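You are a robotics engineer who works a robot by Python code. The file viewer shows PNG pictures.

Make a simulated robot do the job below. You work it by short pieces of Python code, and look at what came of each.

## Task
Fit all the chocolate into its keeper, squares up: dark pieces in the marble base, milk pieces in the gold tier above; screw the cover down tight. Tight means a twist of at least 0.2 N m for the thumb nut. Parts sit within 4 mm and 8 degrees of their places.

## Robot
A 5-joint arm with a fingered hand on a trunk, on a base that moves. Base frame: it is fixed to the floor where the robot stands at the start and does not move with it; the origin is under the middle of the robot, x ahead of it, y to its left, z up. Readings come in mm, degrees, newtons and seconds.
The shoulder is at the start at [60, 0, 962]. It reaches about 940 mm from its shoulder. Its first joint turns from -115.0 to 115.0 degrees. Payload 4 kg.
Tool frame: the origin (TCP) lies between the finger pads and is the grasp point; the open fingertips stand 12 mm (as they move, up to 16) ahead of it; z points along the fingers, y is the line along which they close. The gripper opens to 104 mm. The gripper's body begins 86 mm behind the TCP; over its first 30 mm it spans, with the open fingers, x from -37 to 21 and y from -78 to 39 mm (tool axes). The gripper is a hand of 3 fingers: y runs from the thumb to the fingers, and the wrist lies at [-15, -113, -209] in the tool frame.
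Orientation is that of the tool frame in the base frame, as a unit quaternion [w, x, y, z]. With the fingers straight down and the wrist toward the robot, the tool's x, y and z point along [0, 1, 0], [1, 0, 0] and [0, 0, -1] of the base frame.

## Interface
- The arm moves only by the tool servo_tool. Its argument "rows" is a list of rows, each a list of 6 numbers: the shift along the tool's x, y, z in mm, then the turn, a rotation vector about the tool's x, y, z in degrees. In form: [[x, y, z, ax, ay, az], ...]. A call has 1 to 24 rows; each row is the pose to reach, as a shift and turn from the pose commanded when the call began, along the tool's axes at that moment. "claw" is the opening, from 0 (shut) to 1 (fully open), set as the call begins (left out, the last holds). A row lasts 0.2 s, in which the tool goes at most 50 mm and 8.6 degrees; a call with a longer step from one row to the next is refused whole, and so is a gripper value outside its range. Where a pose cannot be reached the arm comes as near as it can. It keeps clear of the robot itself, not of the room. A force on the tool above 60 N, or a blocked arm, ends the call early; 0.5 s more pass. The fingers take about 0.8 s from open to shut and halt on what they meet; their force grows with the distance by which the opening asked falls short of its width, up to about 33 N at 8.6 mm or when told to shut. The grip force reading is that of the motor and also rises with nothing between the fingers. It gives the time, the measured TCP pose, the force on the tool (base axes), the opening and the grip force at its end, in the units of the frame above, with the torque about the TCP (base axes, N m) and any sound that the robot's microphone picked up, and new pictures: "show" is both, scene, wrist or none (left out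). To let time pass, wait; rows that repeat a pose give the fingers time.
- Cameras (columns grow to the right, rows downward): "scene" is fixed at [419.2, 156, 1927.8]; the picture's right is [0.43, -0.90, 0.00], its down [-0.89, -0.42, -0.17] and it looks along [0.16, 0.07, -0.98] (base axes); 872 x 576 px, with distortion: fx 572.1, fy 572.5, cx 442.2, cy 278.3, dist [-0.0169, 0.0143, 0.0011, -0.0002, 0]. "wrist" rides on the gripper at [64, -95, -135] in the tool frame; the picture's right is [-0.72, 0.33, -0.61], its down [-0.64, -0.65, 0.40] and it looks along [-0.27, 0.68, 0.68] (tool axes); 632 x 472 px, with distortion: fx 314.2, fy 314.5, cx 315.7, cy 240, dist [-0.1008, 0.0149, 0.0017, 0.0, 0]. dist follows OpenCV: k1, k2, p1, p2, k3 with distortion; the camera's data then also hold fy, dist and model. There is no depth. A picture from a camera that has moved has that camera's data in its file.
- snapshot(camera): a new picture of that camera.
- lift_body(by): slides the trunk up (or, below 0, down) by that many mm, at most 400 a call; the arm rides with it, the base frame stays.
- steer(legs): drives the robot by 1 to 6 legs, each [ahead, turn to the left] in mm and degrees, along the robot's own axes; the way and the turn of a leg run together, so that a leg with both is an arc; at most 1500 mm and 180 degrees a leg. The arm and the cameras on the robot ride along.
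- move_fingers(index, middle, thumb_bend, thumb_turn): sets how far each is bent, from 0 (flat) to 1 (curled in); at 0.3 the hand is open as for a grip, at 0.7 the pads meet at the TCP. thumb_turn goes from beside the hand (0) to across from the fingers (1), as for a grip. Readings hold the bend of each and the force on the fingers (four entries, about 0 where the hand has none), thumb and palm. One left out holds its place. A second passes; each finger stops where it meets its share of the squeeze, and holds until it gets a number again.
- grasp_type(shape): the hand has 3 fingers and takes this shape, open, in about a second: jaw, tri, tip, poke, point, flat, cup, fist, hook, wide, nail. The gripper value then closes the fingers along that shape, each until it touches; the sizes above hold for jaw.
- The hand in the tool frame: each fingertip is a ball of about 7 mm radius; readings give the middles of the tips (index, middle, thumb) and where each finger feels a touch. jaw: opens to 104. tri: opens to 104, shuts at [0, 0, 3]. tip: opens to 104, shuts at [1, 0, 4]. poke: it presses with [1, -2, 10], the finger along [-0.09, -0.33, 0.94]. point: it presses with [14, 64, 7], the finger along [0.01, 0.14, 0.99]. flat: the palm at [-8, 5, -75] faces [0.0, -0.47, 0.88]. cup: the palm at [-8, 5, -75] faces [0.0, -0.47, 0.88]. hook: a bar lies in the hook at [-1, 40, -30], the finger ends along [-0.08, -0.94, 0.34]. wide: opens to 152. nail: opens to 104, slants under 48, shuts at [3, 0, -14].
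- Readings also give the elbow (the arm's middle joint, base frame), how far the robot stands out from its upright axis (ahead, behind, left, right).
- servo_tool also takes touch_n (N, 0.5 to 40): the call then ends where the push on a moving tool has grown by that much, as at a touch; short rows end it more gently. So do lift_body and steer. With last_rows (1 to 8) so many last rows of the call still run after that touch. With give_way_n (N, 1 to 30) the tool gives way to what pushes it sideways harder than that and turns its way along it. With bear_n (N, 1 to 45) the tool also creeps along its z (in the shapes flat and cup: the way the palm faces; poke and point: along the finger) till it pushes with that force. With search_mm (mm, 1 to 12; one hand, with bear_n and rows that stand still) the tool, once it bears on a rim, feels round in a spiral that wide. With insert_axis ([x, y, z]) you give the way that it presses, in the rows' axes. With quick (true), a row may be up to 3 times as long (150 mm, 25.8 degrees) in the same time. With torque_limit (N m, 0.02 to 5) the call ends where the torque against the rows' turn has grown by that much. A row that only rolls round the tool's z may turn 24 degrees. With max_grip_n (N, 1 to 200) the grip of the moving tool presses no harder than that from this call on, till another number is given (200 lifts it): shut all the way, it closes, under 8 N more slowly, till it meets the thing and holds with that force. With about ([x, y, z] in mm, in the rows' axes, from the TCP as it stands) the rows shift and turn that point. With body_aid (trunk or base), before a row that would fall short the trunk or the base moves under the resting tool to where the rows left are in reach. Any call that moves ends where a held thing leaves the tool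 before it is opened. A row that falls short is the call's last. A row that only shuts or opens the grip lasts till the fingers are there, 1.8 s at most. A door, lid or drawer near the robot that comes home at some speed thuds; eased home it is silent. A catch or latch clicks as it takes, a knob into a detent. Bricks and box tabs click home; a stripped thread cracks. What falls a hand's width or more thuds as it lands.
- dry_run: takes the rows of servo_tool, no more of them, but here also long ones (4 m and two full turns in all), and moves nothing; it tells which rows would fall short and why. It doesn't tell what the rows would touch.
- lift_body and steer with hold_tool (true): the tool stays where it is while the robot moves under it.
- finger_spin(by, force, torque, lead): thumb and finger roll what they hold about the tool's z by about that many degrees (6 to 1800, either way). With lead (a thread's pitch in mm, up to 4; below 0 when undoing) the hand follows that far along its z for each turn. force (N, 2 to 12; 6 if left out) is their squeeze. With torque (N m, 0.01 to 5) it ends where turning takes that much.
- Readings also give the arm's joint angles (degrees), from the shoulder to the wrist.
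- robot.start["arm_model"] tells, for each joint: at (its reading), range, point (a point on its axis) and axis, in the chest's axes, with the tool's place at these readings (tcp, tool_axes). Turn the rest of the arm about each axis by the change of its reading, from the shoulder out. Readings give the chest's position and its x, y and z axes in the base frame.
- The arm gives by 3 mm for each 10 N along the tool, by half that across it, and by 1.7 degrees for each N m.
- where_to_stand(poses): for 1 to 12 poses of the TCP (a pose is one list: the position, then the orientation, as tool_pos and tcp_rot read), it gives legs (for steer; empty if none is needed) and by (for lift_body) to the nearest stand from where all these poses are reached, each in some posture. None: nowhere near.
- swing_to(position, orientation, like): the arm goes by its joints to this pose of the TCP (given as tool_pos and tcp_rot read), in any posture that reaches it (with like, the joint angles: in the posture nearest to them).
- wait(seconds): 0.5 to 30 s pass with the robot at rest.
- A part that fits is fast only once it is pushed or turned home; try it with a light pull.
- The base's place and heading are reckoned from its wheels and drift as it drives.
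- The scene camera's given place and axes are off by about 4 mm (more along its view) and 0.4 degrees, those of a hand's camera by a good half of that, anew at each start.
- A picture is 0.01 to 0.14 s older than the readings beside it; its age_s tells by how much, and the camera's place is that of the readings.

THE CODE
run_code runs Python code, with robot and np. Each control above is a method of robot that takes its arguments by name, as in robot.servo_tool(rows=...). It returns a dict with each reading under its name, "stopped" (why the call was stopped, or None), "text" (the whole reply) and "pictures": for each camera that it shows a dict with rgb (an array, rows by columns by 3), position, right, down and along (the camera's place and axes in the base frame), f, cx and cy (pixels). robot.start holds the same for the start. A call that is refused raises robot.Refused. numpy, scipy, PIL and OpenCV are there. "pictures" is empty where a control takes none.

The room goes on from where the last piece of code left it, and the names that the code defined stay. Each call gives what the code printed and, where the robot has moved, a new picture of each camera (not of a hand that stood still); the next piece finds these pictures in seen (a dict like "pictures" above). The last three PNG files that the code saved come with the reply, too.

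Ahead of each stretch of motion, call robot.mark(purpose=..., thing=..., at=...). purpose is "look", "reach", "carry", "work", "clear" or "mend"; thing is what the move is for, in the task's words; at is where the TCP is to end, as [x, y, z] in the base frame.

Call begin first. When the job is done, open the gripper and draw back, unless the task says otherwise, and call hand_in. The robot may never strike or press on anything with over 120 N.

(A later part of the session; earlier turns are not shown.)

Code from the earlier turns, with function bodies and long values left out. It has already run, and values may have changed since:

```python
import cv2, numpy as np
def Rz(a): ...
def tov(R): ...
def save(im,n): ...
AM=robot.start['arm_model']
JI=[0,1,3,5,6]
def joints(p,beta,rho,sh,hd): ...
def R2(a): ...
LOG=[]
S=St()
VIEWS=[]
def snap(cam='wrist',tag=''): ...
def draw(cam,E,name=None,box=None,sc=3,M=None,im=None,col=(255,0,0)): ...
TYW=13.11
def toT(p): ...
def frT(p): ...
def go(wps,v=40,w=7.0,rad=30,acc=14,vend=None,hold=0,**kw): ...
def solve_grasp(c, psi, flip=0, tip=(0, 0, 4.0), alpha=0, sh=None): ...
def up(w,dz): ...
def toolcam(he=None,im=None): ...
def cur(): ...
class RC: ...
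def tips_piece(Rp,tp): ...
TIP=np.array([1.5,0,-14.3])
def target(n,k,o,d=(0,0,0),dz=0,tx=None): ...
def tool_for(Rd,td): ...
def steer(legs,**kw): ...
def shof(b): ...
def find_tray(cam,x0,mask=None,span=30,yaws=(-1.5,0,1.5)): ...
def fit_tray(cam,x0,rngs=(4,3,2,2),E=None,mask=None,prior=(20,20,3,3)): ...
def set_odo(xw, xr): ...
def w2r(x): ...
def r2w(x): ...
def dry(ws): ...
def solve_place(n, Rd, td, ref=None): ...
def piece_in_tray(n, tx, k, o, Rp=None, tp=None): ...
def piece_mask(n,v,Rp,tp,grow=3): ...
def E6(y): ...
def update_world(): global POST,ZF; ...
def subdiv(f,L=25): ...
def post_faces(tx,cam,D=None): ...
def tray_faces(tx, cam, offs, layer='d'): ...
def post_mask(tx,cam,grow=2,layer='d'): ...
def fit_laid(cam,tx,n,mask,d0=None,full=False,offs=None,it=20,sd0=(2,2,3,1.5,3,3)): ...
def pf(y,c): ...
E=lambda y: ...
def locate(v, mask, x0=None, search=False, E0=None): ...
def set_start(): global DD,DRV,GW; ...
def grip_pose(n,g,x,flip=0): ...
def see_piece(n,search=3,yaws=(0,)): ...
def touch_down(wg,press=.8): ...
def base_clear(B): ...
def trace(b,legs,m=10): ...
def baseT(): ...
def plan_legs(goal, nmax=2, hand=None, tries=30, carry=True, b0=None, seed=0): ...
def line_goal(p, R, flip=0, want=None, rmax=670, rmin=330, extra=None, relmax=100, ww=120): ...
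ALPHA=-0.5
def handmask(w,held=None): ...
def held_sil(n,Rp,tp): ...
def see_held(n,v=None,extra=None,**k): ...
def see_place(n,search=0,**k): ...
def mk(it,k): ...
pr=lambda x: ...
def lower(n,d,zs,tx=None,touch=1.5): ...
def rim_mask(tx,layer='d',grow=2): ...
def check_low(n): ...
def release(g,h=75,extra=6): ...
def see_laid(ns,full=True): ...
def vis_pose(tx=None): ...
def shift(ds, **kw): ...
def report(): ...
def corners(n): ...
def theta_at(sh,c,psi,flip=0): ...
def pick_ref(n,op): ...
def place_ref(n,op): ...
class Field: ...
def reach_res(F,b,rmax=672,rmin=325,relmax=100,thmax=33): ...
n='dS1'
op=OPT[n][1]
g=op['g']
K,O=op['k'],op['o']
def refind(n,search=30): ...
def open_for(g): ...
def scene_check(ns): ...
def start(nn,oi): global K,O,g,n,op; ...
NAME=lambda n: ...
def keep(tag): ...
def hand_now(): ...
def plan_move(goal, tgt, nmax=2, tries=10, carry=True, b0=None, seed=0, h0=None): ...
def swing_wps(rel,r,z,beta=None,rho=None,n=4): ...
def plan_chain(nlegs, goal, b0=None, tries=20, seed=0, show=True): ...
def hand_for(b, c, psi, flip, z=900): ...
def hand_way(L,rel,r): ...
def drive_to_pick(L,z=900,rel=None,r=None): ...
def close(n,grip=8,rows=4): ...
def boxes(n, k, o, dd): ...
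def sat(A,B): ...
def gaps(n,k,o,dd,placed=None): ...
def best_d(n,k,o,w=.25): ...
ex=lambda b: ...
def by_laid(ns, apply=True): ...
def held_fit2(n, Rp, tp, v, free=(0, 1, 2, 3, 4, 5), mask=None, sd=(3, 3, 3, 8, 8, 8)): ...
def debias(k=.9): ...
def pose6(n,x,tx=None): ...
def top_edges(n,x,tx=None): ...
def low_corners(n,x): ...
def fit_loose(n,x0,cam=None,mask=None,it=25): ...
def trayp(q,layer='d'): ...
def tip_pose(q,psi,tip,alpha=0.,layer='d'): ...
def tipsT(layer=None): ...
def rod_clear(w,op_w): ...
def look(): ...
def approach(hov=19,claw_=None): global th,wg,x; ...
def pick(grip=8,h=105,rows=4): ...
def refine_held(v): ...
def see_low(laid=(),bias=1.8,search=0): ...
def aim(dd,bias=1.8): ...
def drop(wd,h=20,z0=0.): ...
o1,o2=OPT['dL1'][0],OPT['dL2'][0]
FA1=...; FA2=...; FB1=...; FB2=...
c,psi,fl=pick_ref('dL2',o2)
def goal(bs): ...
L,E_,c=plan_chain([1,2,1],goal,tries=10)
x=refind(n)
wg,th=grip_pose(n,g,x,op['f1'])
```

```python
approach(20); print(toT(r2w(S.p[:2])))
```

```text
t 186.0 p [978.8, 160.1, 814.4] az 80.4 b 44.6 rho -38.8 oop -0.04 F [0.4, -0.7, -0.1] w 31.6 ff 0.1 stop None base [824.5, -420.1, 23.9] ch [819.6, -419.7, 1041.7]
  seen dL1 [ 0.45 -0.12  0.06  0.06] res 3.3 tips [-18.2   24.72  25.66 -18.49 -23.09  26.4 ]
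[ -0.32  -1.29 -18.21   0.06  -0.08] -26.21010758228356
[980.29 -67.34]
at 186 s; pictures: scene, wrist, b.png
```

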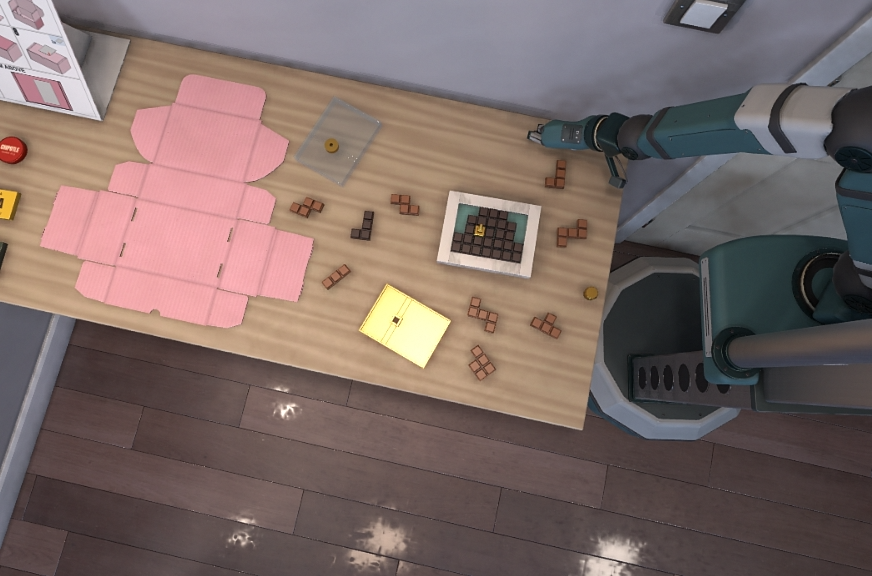

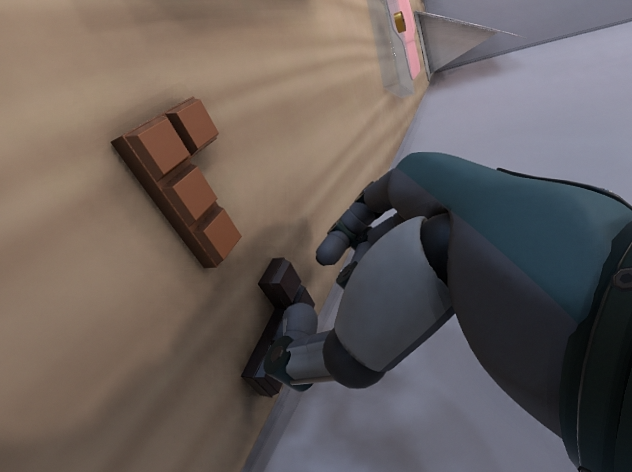

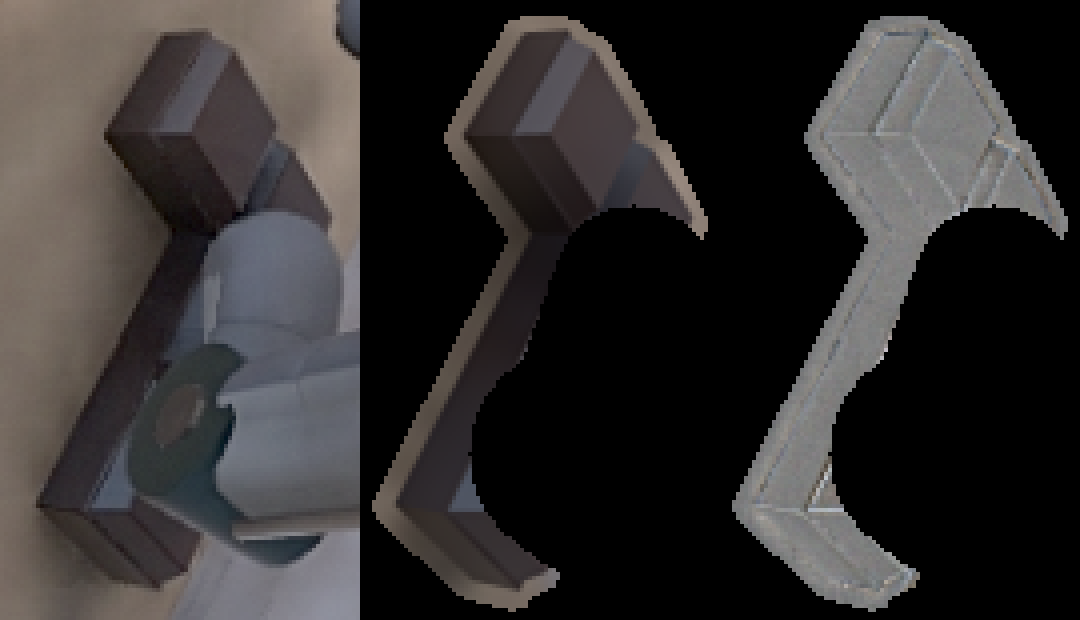

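```python
pick(grip=10,h=22); print(tov(S.R@S.Rp@Rz(-S.x[2])))
```

```text
touch at 1.1 [-0.8, 0.0, 0.4] [0.3, 0.1, 0.0, 0.0, 0.1, 0.1] [[4.6, 19.2, -6.5], None, None] 
  closed 190.9 13.8 9.6 [11.7, 0.0, 0.0, 0.0, 10.6, 0.1] [[2.8, 8.5, -8.4], None, [1.8, -10.9, -11.1]] [0.98, 0.22, 4.33] None
  moved [-1.54 -3.02  0.28 -0.38] tips [-19.89  15.91   6.38 -20.57 -15.02   8.74]
t 192.1 p [978.4, 158.4, 817.9] az 80.4 b 44.6 rho -38.8 oop -0.04 F [-0.4, 0.4, -0.2] w 13.4 ff 4.6 stop None base [824.5, -420.1, 23.9] ch [819.5, -419.8, 1041.7]
  held shift [-0.26 -0.07  0.49 -2.05 -0.8   3.68] res 3.4 tips [-19.73  14.51   6.83 -20.33 -15.    10.08] [5.0, 5.0] [[2.1, 9.5, -11.3], None, [3.0, -10.8, -11.5]]
[ 3.38  0.45 -2.04]
at 192 s; pictures: scene, wrist, b.png
```

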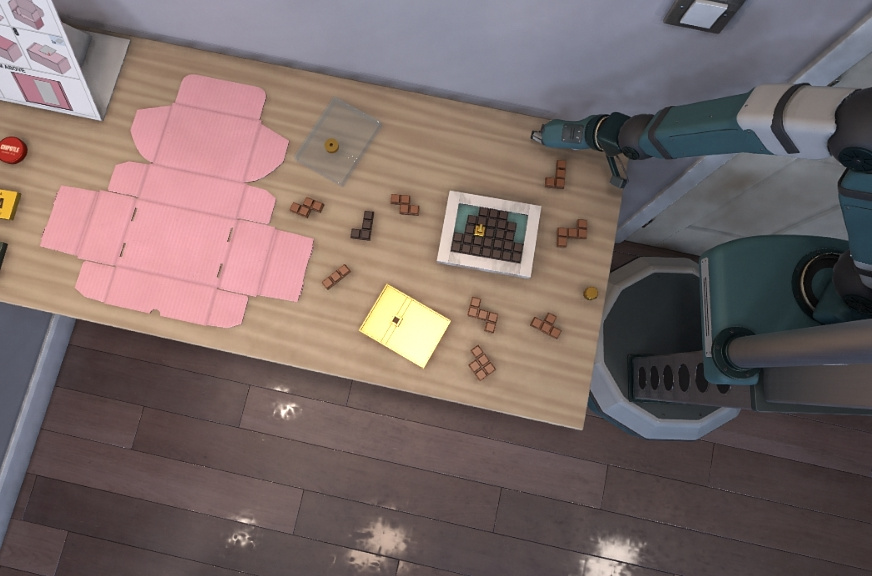

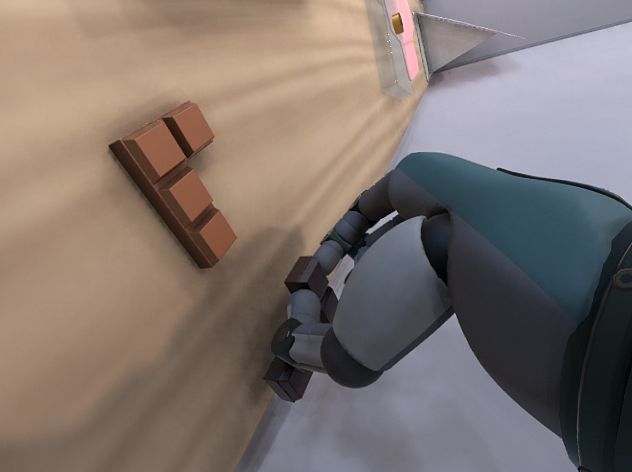

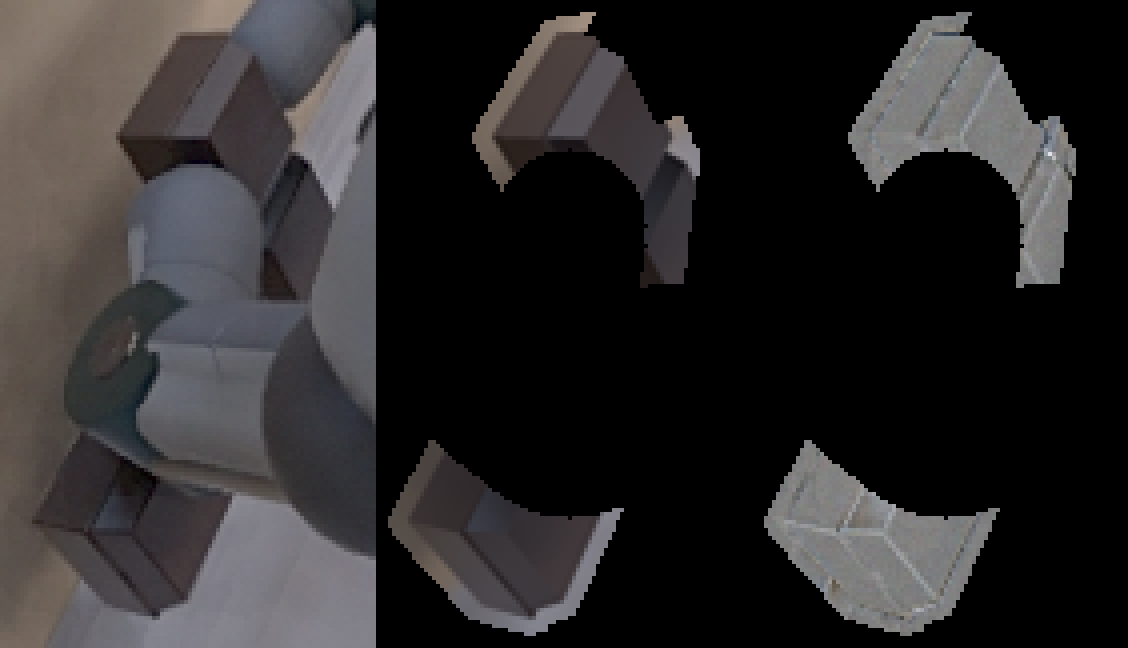

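```python
refine_held(S.vheld); P1=(S.Rp.copy(),S.tp.copy()); dd=best_d(n,K,O)
def goal_for(dd,flip=0,**k):
    p,R=tool_for(*target(n,K,O,d=dd)); return line_goal(p,R,flip,**k),toT(p[:2])
ex=lambda b:np.r_[reach_res(FB1,b,rmax=660),max(FB1(shof(b))[0]+7.5,0)*3]
gl,tg=goal_for(dd,extra=ex); L,rel,r_=plan_move(gl,tg,nmax=3,tries=10)
```

```text
refine [-0.01 -0.05  0.17  0.07 -0.22  0.12] 3.34
  refine [-0.04 -0.02  0.17  0.11 -0.04  0.09] 3.32
  best [ 0.03 -0.45 -0.35] {'x+': 0.79, 'y-': 0.58, 'dF': 0.85, 'dX': 0.49}
  cost 503.6 [[-1469.0, -143.0]] hand rel 85 r 611 end [ 149.  380. -133.] sh [108. 336.] goal [-1.4  0.   0.   3.8  0.  10.5  0.  19.   0.   0.   2.4] clear -4 hand way [[691.0, 25.0], [697.0, -37.0], [671.0, -94.0], [620.0, -128.0], [558.0, -132.0]]
  cost 45.5 [[-1083.0, -116.0], [-318.0, 5.0]] hand rel 80 r 604 end [ 150.  382. -101.] sh [139. 323.] goal [-3.   0.   0.   0.   0.   2.4  0.   0.   0.   0.   5.1] clear -0 hand way [[741.0, 20.0], [747.0, -149.0], [607.0, -244.0], [659.0, -68.0], [704.0, 111.0]]
  cost 46.0 [[-281.0, -30.0], [-744.0, -83.0], [-372.0, 1.0]] hand rel 82 r 603 end [ 150.  382. -101.] sh [139. 323.] goal [-3.   0.   0.   0.   0.   2.4  0.   0.   0.   0.   5.1] clear -0 hand way [[722.0, 18.0], [743.0, -35.0], [733.0, -158.0], [644.0, -192.0], [699.0, 75.0]]
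at 192 s; pictures: none, as the robot has not moved
```

```python
ex=lambda b:np.r_[reach_res(FB1,b,rmax=662),max(FB1(shof(b))[0]+4,0)*3]
gl,tg=goal_for(dd,extra=ex); L,rel,r_=plan_move(gl,tg,nmax=2,tries=10)
go([up(cur(),60)]+swing_wps(rel,r_,902,n=3),v=35,acc=8,rad=30)
v=snap(); a=held_fit2(n,S.Rp,S.tp,v); print(a[2],a[4],S.r['finger forces'],tips_piece(a[0],a[1])[[0,2]],S.r['touch']); save(S.T.pic(S.fx,4),'b.png')
```

```text
cost 492.5 [[-1464.0, -143.0]] hand rel 85 r 610 end [ 149.  376. -132.] sh [108. 332.] goal [-0.   0.   0.   3.7  0.   9.8  0.  19.3  0.   0.   0. ] clear -4 hand way [[689.0, 24.0], [696.0, -37.0], [671.0, -93.0], [621.0, -127.0], [560.0, -132.0]]
  cost 5.2 [[-1125.0, -121.0], [-268.0, 12.0]] hand rel 80 r 581 end [154. 372. -98.] sh [146. 313.] goal [0. 0. 0. 0. 0. 0. 0. 0. 0. 0. 0.] clear -0 hand way [[746.0, -3.0], [727.0, -171.0], [571.0, -237.0], [645.0, -55.0], [699.0, 134.0]]
t 195.2 p [736.5, 168.2, 903.3] az 104.8 b 44.3 rho -38.8 oop -0.01 F [0.2, 0.5, 0.2] w 13.7 ff 4.0 stop None base [824.5, -420.1, 23.9] ch [819.5, -419.7, 1041.7]
[ 0.06  0.27 -0.15  0.48  0.56 -1.01] 4.246770976491676 [5.6, 0.0, 0.0, 0.1, 5.6, 0.1] [[-19.73  14.31   7.01]
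 [-20.57 -15.24   9.76]] [[1.6, 8.4, -10.8], None, [2.2, -10.1, -11.1]]
at 195 s; pictures: scene, wrist, b.png
```

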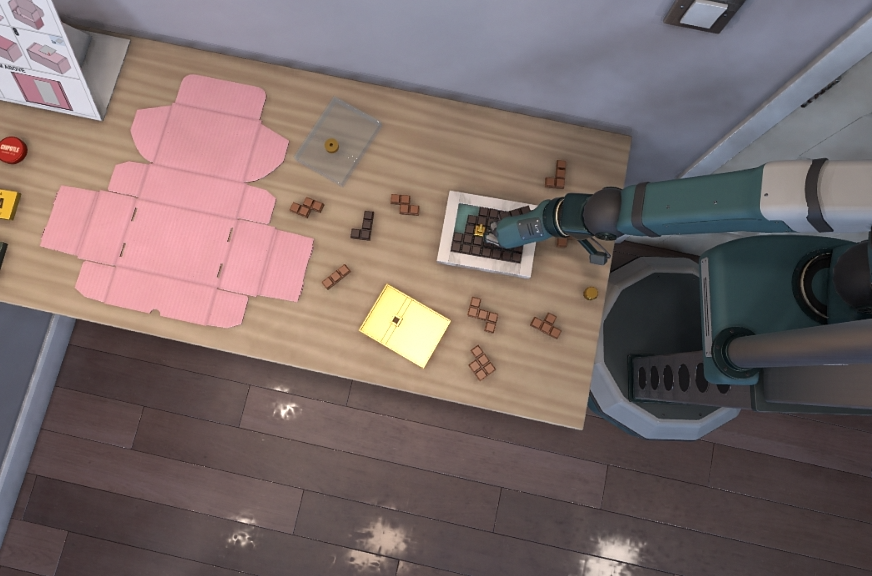

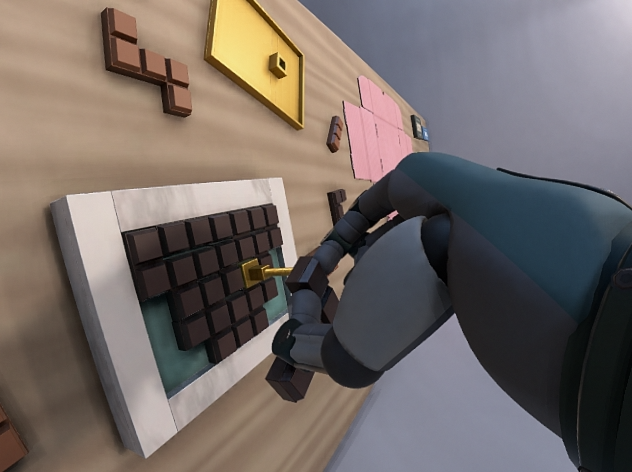

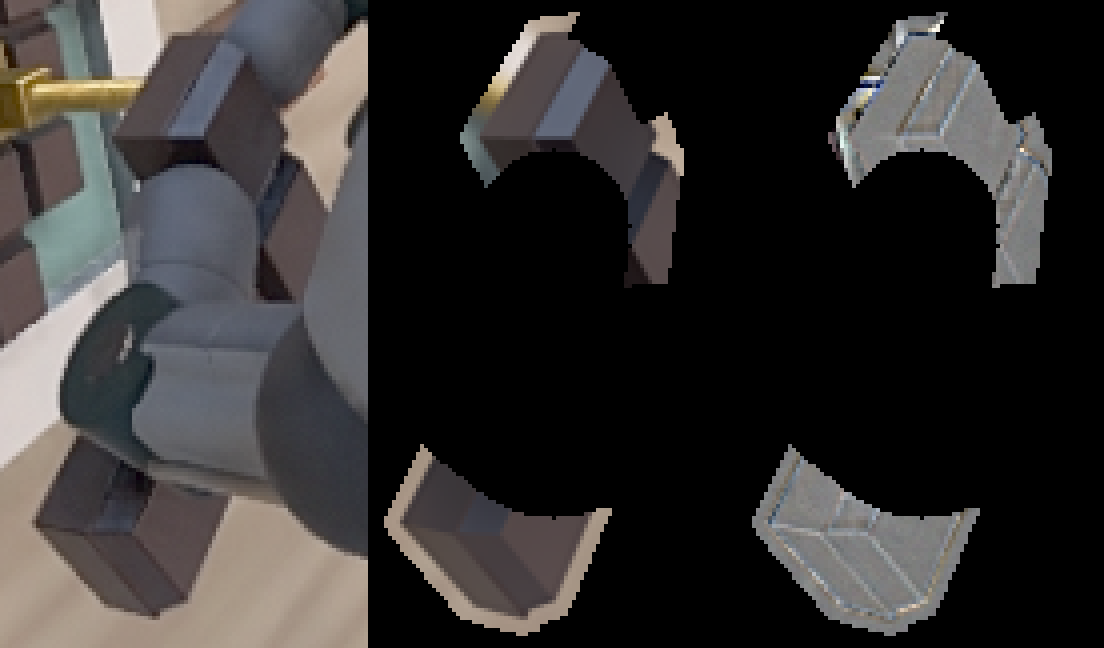

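```python
S.Rp,S.tp=a[:2]; keep('tier'); S.m=handmask(S.r['fingertips'])&piece_mask(n,v,S.Rp,S.tp); locate(v,S.m,search=10); print(baseT())
ex=lambda b:np.r_[reach_res(FB1,b,rmax=670),max(FB1(shof(b))[0]+4,0)*3,min(base_clear(b)-12,0)/2]
gl,tg=goal_for(dd,extra=ex); L=plan_legs(gl,2,tries=14); hand_way(L,rel,r_)
assert len(L)==2 and abs(L[0][0]+1125)<150
steer(L); see_low(search=40); draw(S.cam0,S.E,'a.png',(0,0,632,472),2,S.M); print(baseT()); wp,tilt=aim(dd); print(wp,tilt)
```

```text
tray moved [ 1.06 -1.98  0.47 -1.  ] tilt [-0.06 -0.09] sd [0.03 0.04 0.03 0.06] res 0.13 n 393
[ 685.7  -591.98   10.27]
  cost 462.8 [[-1478.0, -142.0]] end [ 138.26  392.13 -132.09] sh [ 98.04 347.61] goal [ 0.28  0.    0.    2.99  0.   10.8   0.   17.98  0.    0.    0.   -3.12] clear 6
  cost 4.5 [[-1126.0, -120.0], [-275.0, 16.0]] end [143.51 386.72 -94.32] sh [138.99 326.89] goal [ 0.    0.    0.    0.    0.    0.02  0.    0.    0.    0.    0.   -0.01] clear -0
  hand way [[745.0, -0.0], [747.0, -123.0], [665.0, -214.0], [580.0, -202.0], [638.0, -59.0], [682.0, 89.0]] max x 757 base clear -0
t 202.6 p [634.2, 340.8, 903.1] az 2.5 b 44.6 rho -39.0 oop -0.06 F [1.5, 0.4, -1.3] w 13.7 ff 4.3 stop None base [34.6, 383.7, -77.9] ch [39.0, 384.5, 1040.6]
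  held [-0.25  0.43  0.03  0.57  0.37 -0.35] 3.95 [4.7, 4.6]
  tray moved [-10.57  14.92   0.64  -0.22] tilt [-0.03 -0.  ] sd [0.38 0.33 0.06 0.35] res 0.06 n 158
  raw [-82.41 198.03  87.75] est [-81.06 197.23  86.86] turn [ 0.01 -1.66 14.6 ] z 85.9..87.6
  tips [-33.15 164.8   95.28 -62.06 158.19  96.82]
[130.58 365.39 -92.6 ]
[771.62 171.8  816.24  43.03 -37.45] 1.7077761105114988
at 203 s; pictures: scene, wrist, b.png, a.png
```

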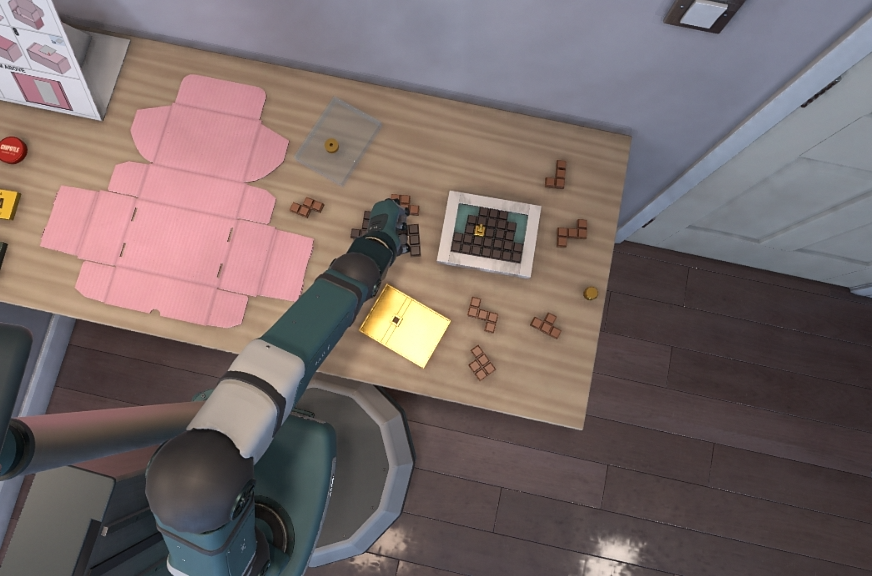

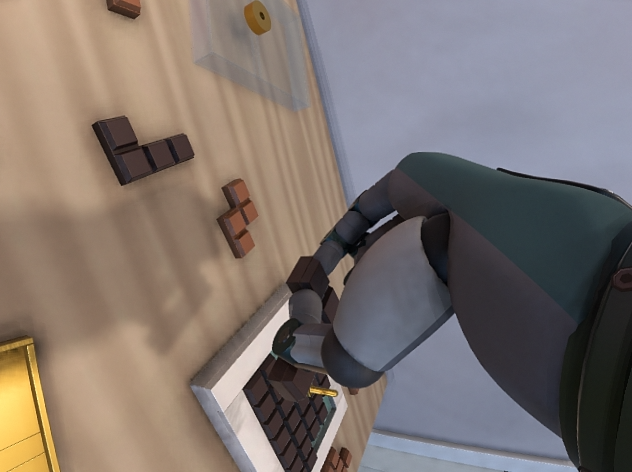

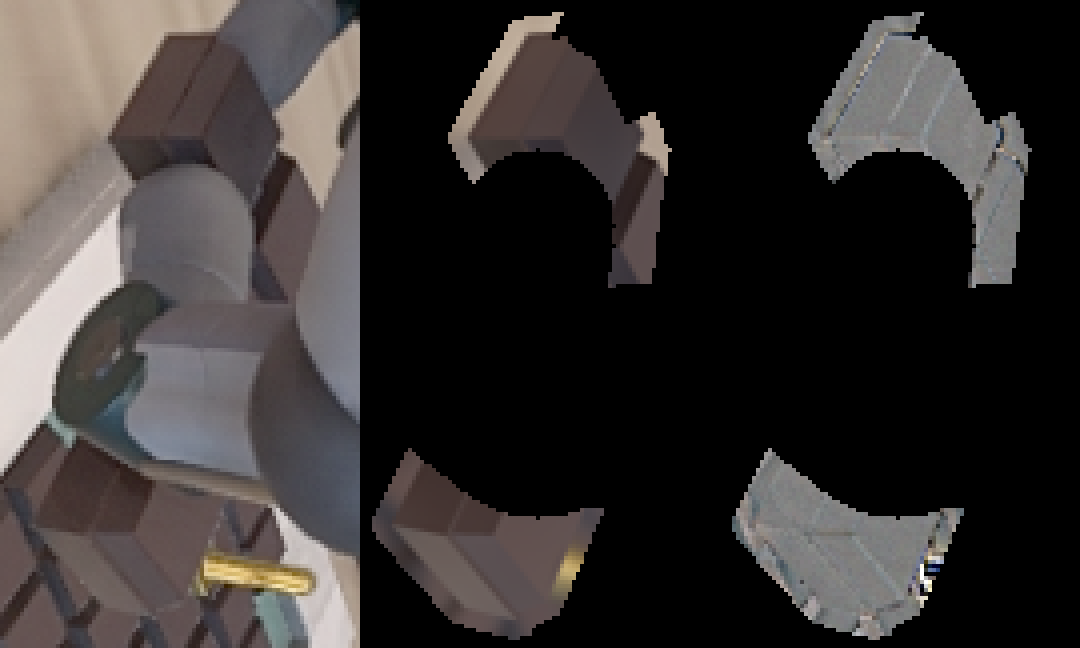

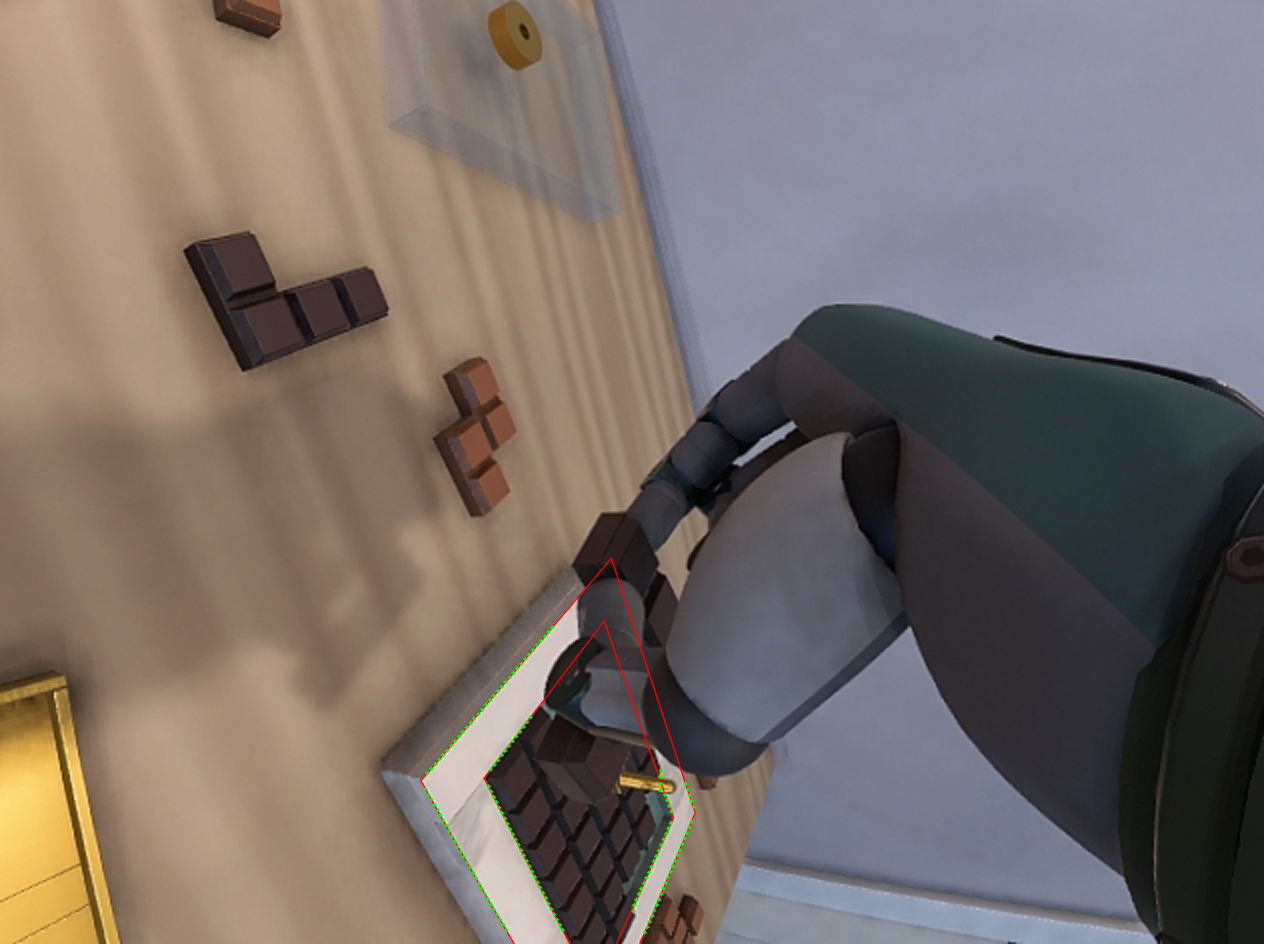

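```python
keep('cover'); print(rod_clear(up(wp,12),22),joints(wp[:3],wp[3],wp[4],S.sh,S.hd))
go([up(wp,85),up(wp,50)],v=40,rad=20,acc=10); see_low(['dX','dS1','dW'],search=6); wp,tilt=aim(dd); print(tilt)
```

```text
(np.float64(25.76259689225458), np.float64(38.15920634177543)) [-66.8   55.42  72.55   8.99 -37.45]
t 205.0 p [770.3, 172.9, 866.3] az -11.2 b 43.0 rho -37.6 oop -0.02 F [0.1, 0.0, -0.8] w 13.0 ff 4.6 stop None base [34.6, 383.7, -77.9] ch [39.0, 384.1, 1040.6]
  held [-0.32 -0.49  0.03 -0.68  0.1  -0.84] 3.94 [5.0, 4.8]
  tray moved [-2.4   1.79 -0.05  0.55] tilt [ 0.05 -0.49] sd [0.02 0.03 0.03 0.06] res 0.18 n 425
  raw [-0.28 -0.88 50.11] est [ 0.8  -1.97 49.17] turn [ 1.53 -0.93  0.99] z 48.2..50.2
    dX [ 0.39 -0.1   0.29] sd [0.01 0.01] 3.1;    dS1 [ 0.19 -0.   -0.14] sd [0.   0.01] 3.7;    dW [ 0.24 -0.31  0.17] sd [0. 0.] 3.7; mean [ 0.27 -0.14]
  tips [ 53.65 -39.83  57.8   24.6  -41.49  59.37]
3.017771304226871
at 205 s; pictures: scene, wrist, b.png, a.png
```

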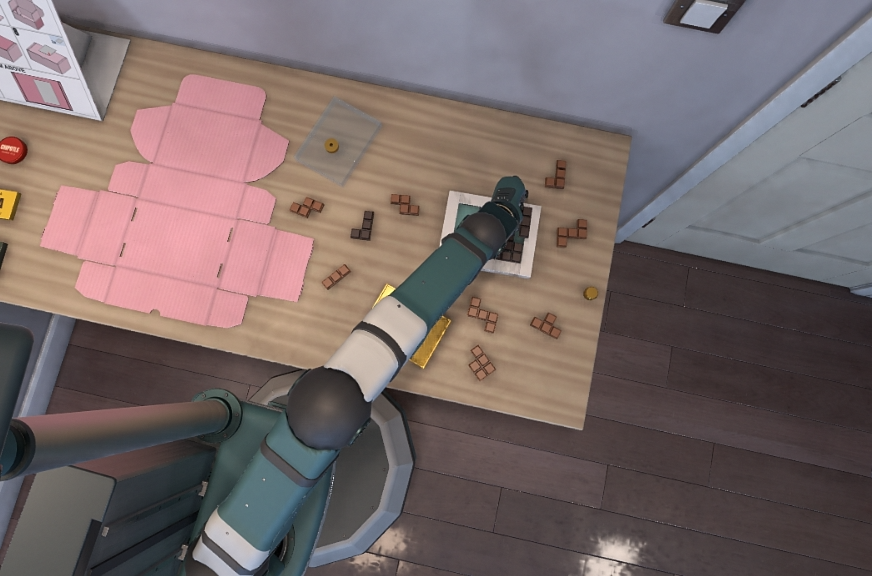

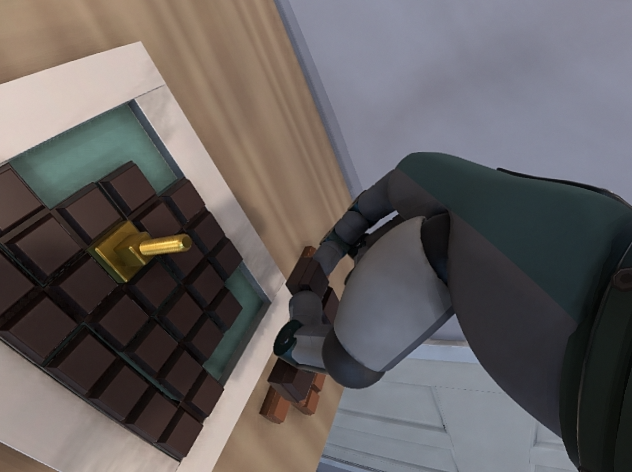

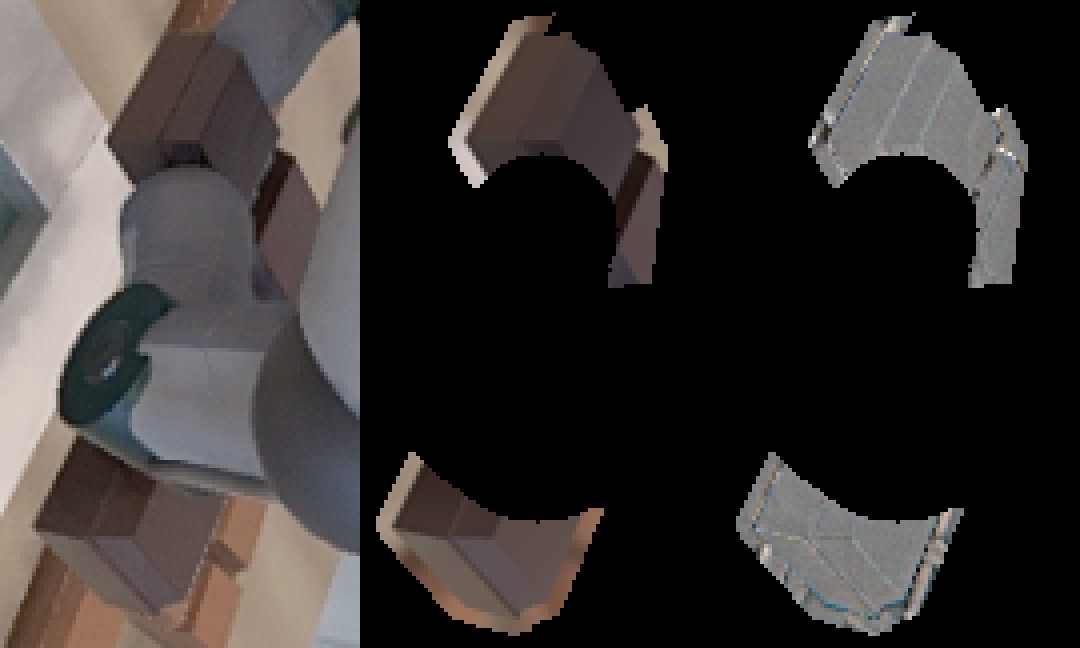

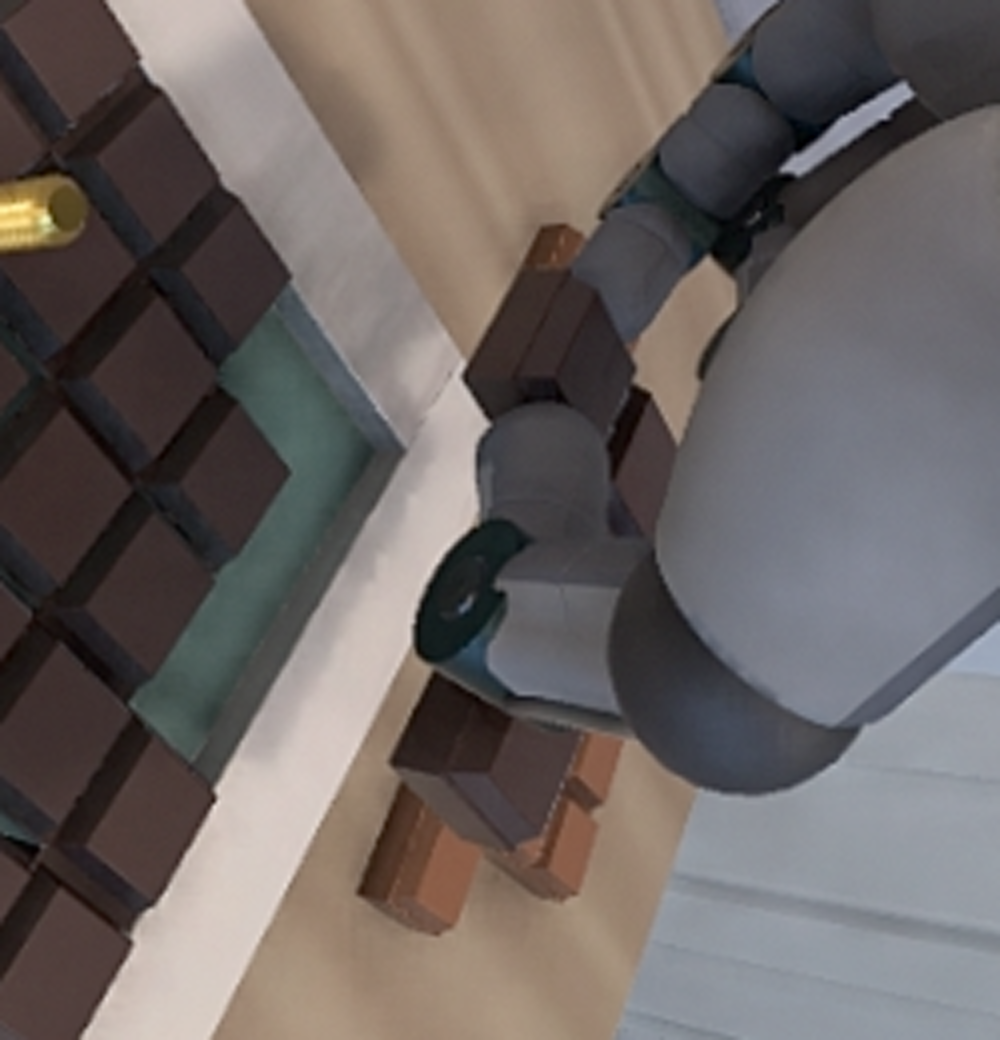

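```python
import copy
def with_view(v,f):
    sv={k:getattr(S,k) for k in ('p','R','r','Ra','ta','za','tx','c2','m','cam0','E','M')}
    try:
        S.p,S.R,S.r=v.p,v.Rt,v.rd; return f()
    finally:
        for k,val in sv.items(): setattr(S,k,val)
v0=[v for v in VIEWS if v.kind=='wrist' and abs(v.rd['time_s']-102.4)<.05][-1]
def f():
    S.Ra,S.ta,S.za=0,np.zeros(2),0; m=handmask(v0.rd['fingertips']); tx,c2=locate(v0,m,search=30); tx,c2=locate(v0,m); S.c2=c2; S.m=m
    offs={'dS2':(0,np.array([0,2]),np.array([-.16,-.06,-.87])),'dF':(0,np.array([-1,-1]),np.array([-.35,.4,-.2])),'dS1':(0,np.array([2,0]),np.zeros(3))}
    for k in offs:
        for d0 in (offs[k][2],offs[k][2]+[1,1,0]):
            a=fit_laid(c2,tx,k,m,offs=offs,d0=d0); print(k,a[0][:3],a[2])
    b=fit_laid(c2,tx,'dS1',m,offs=offs,d0=a[0],full=True); print(b[0],b[2]); save(S.T.pic(S.fx,5),'b.png')
with_view(v0,f)
```

```text
tray moved [16.94  1.32 -0.   -0.53] tilt [ 0.26 -0.51] sd [0.07 0.22 0.03 0.07] res 0.12 n 370
  tray moved [-0. -0. -0.  0.] tilt [ 0.26 -0.51] sd [0.07 0.22 0.03 0.07] res 0.12 n 370
dS2 [ 0.04  0.15 -1.26] 4.309086347685265
dS2 [ 0.04  0.15 -1.23] 4.189919407488616
dF [-0.07  0.33 -0.11] 4.926854941442152
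dF [-0.05  0.32 -0.11] 4.709340339498972
dS1 [ 1.03  1.03 -2.  ] 3.3682296294078604
dS1 [ 1.03  1.07 -1.91] 3.288677744264986
[-0.32  0.19 -0.32  1.32 -0.25  2.89] 2.8747673275711576
at 205 s; pictures: b.png
```

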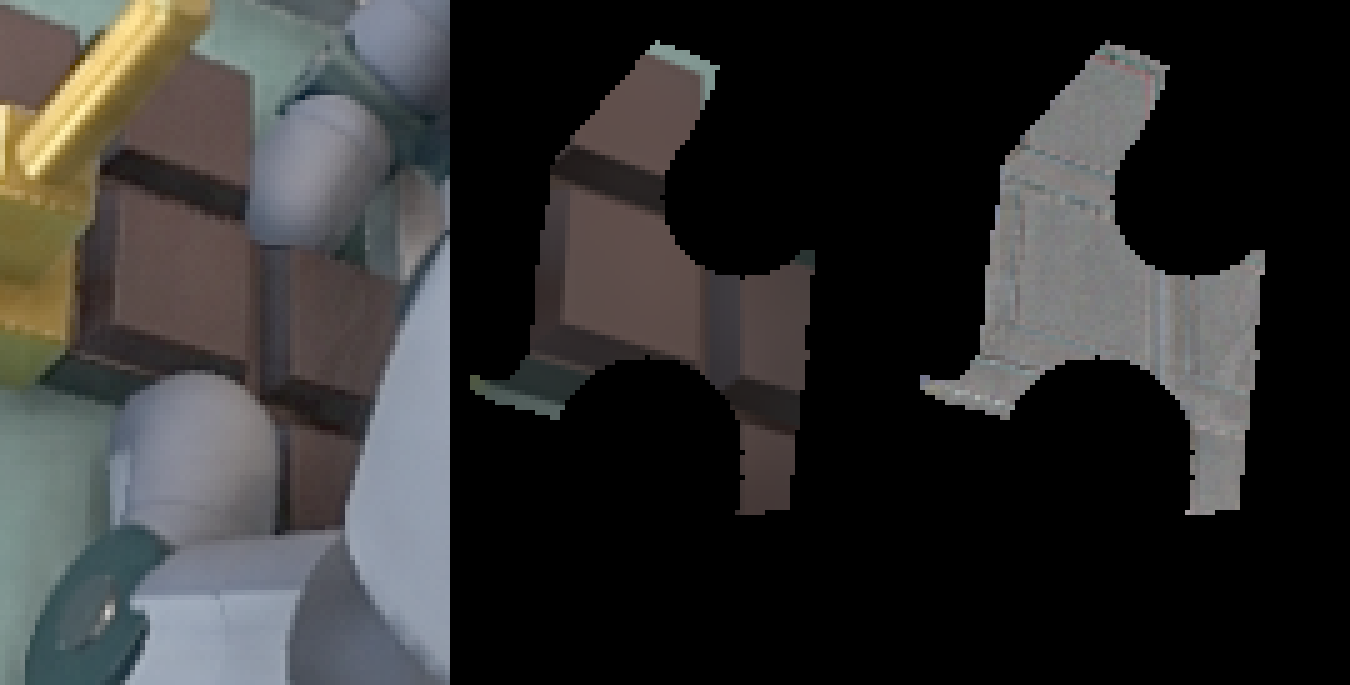

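```python
for t,r in LOG:
    if r.get('shape')=='nail' and r['time_s']>40:
        T_=np.array(r['fingertips']); print(t,r['time_s'],r['width'],r['finger_force'],T_[0],T_[2],'mid',((T_[0]+T_[2])/2).round(1)[:2]) if (r['finger_force']>2 and t in('shift','lower','close')) or (t=='run') else None
print(S.r['fingertips'])
```

```text
run 52.6 33.5 2.6 [  1.8  23.4 -13.2] [  2.  -25.2 -14.7] mid [ 1.9 -0.9]
run 55.1 44.6 0.1 [  1.1  30.  -13.1] [  0.6 -29.6 -16. ] mid [0.8 0.2]
close 62.0 35.0 7.6 [  2.   23.6 -14.5] [  1.8 -26.  -14.4] mid [ 1.9 -1.2]
lower 72.9 34.4 7.3 [  2.   23.6 -14.5] [  1.8 -26.  -14.4] mid [ 1.9 -1.2]
lower 74.1 34.5 8.7 [  2.   23.6 -14.5] [  1.8 -26.  -14.4] mid [ 1.9 -1.2]
shift 75.1 34.5 8.1 [  2.   23.6 -14.5] [  1.8 -26.  -14.4] mid [ 1.9 -1.2]
shift 75.9 34.4 7.7 [  2.   23.6 -14.5] [  1.8 -26.  -14.4] mid [ 1.9 -1.2]
run 78.3 43.8 0.1 [  1.1  30.1 -14.9] [  0.9 -30.4 -14.2] mid [ 1.  -0.1]
close 92.9 16.5 7.9 [  3.5  14.8 -12.9] [  3.4 -19.7 -14.1] mid [ 3.4 -2.4]
shift 102.4 16.5 5.0 [  2.7  15.3 -14. ] [  1.7 -19.1 -15.7] mid [ 2.2 -1.9]
run 104.8 25.5 0.0 [  2.2  20.6 -14.2] [  2.2 -21.5 -14.6] mid [ 2.2 -0.4]
close 112.5 14.9 8.0 [  3.6  14.  -14.2] [  2.9 -16.  -14.9] mid [ 3.2 -1. ]
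shift 127.1 14.0 3.4 [  2.9  12.7 -13. ] [  2.1 -15.9 -15.3] mid [ 2.5 -1.6]
shift 127.5 13.9 3.3 [  2.9  12.7 -13. ] [  2.1 -15.9 -15.3] mid [ 2.5 -1.6]
run 129.9 21.2 0.0 [  3.   17.5 -12.6] [  1.6 -19.1 -14.7] mid [ 2.3 -0.8]
shift 151.4 15.0 8.2 [  2.5  14.3 -13.1] [  3.  -16.6 -13.5] mid [ 2.8 -1.2]
run 153.8 23.0 0.0 [  2.4  18.6 -12.8] [  1.5 -20.  -14.2] mid [ 2.  -0.7]
close 166.4 29.4 8.2 [  1.6  21.8 -12.9] [  1.6 -23.7 -15.3] mid [ 1.6 -0.9]
shift 171.8 29.0 8.0 [  1.6  21.8 -12.9] [  1.6 -23.7 -15.3] mid [ 1.6 -0.9]
shift 172.0 29.0 7.8 [  1.6  21.8 -12.9] [  1.6 -23.7 -15.3] mid [ 1.6 -0.9]
run 174.1 37.9 0.1 [  0.8  25.3 -13.2] [  1.  -25.9 -15.2] mid [ 0.9 -0.3]
run 179.3 36.3 0.1 [  0.5  26.2 -13.2] [  1.  -25.9 -15.2] mid [0.8 0.2]
close 190.9 13.8 9.6 [  4.3  14.6 -12.8] [  3.5 -16.3 -15.4] mid [ 3.9 -0.9]
[[3.6, 13.0, -13.3], [-9.1, -3.0, -56.9], [2.2, -16.1, -14.1]]
at 205 s; pictures: none, as the robot has not moved
```

```python
v=S.v
for P0_ in (P1,(S.Rp,S.tp)):
    Rp,tp=P0_
    for i in range(3): a=held_fit2(n,Rp,tp,v,sd=(2,2,.3,1,1,1)); Rp,tp=a[:2]
    print(a[2],'%.2f'%a[4],piece_in_tray(n,S.tx,K,O,Rp,tp),tips_piece(Rp,tp)[[0,2]].ravel())
save(S.T.pic(S.fx,5),'b.png')
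```

```text
[-0.01 -0.    0.03  0.02  0.01 -0.05] 3.87 (array([ 0.1 , -1.13, 49.76]), array([ 2.11, -1.39,  1.84]), (np.float64(48.37360532737114), np.float64(51.25959325324379))) [-20.64  14.25   6.75 -19.99 -14.8    9.07]
[-0.01  0.02 -0.15  0.12  0.1   0.06] 3.78 (array([ 0.03, -1.05, 49.8 ]), array([ 2.13, -1.38,  1.75]), (np.float64(48.41387760002294), np.float64(51.304738308269975))) [-20.61  14.28   6.71 -19.91 -14.76   9.02]
at 205 s; pictures: b.png
```

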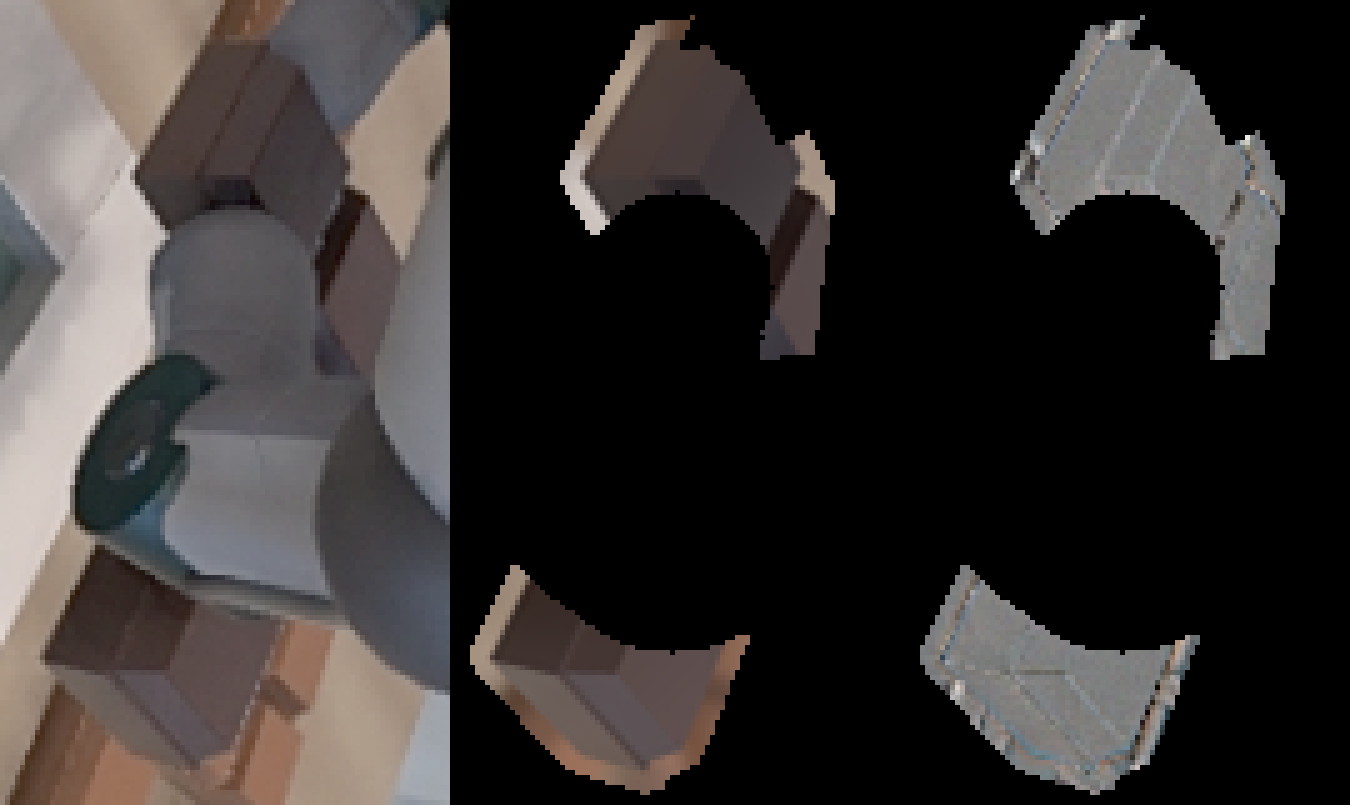

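```python
S.Rp,S.tp=Rp,tp
def rel_shift():
    # how far a piece goes on being let go, in the tray's axes
    u=np.array([1.5,0,-14.3])-toolcam().t; e=S.R@(np.array([-.45,1.1,0])+.45*u/np.linalg.norm(u)); return e[:2]@R2(S.tx[2])
print(rel_shift()); want=dd+np.r_[S.el-rel_shift(),0]; print(want); wp,tilt=aim(want,0); print(tilt,rod_clear(up(wp,10),22))
go([up(wp,30),up(wp,15)],v=18,rad=10,acc=7); see_low(['dX','dS1','dW'],bias=0); print(corners(n))
```

```text
[ 1.38 -0.65]
[-1.08  0.07 -0.35]
4.367454155986117 (np.float64(26.47525955870596), np.float64(37.8192173531267))
t 206.4 p [769.0, 172.9, 830.6] az -11.4 b 42.4 rho -35.1 oop -0.05 F [-0.1, -0.4, -0.8] w 13.0 ff 4.6 stop None base [34.6, 383.7, -77.9] ch [39.1, 384.1, 1040.6]
  held [ 0.01 -0.    0.05 -0.11  0.2  -0.  ] 3.94 [5.1, 4.8]
  tray moved [-0.76 -0.94 -0.04 -0.9 ] tilt [-0.17 -0.37] sd [0.01 0.02 0.02 0.05] res 0.12 n 352
  raw [-0.37  0.5  14.61] est [-0.37  0.5  14.61] turn [ 4.08 -1.8  -0.19] z 12.5..17.1
    dX [ 0.47 -0.15  0.6 ] sd [0.01 0.01] 3.1;    dS1 [ 0.21  0.03 -0.21] sd [0. 0.] 3.8;    dW [ 0.26 -0.43  0.27] sd [0. 0.] 3.7; mean [ 0.31 -0.19]
  tips [ 53.68 -39.53  23.33  24.58 -40.23  24.73]
[[ 30.15 -30.05  16.52]
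 [ 30.11 -50.    15.1 ]
 [ -9.87 -49.82  13.85]
 [ -9.92 -68.83  12.5 ]
 [ 49.11 -69.1   14.34]
 [ 49.2  -30.14  17.12]]
at 206 s; pictures: scene, wrist, b.png, a.png
```

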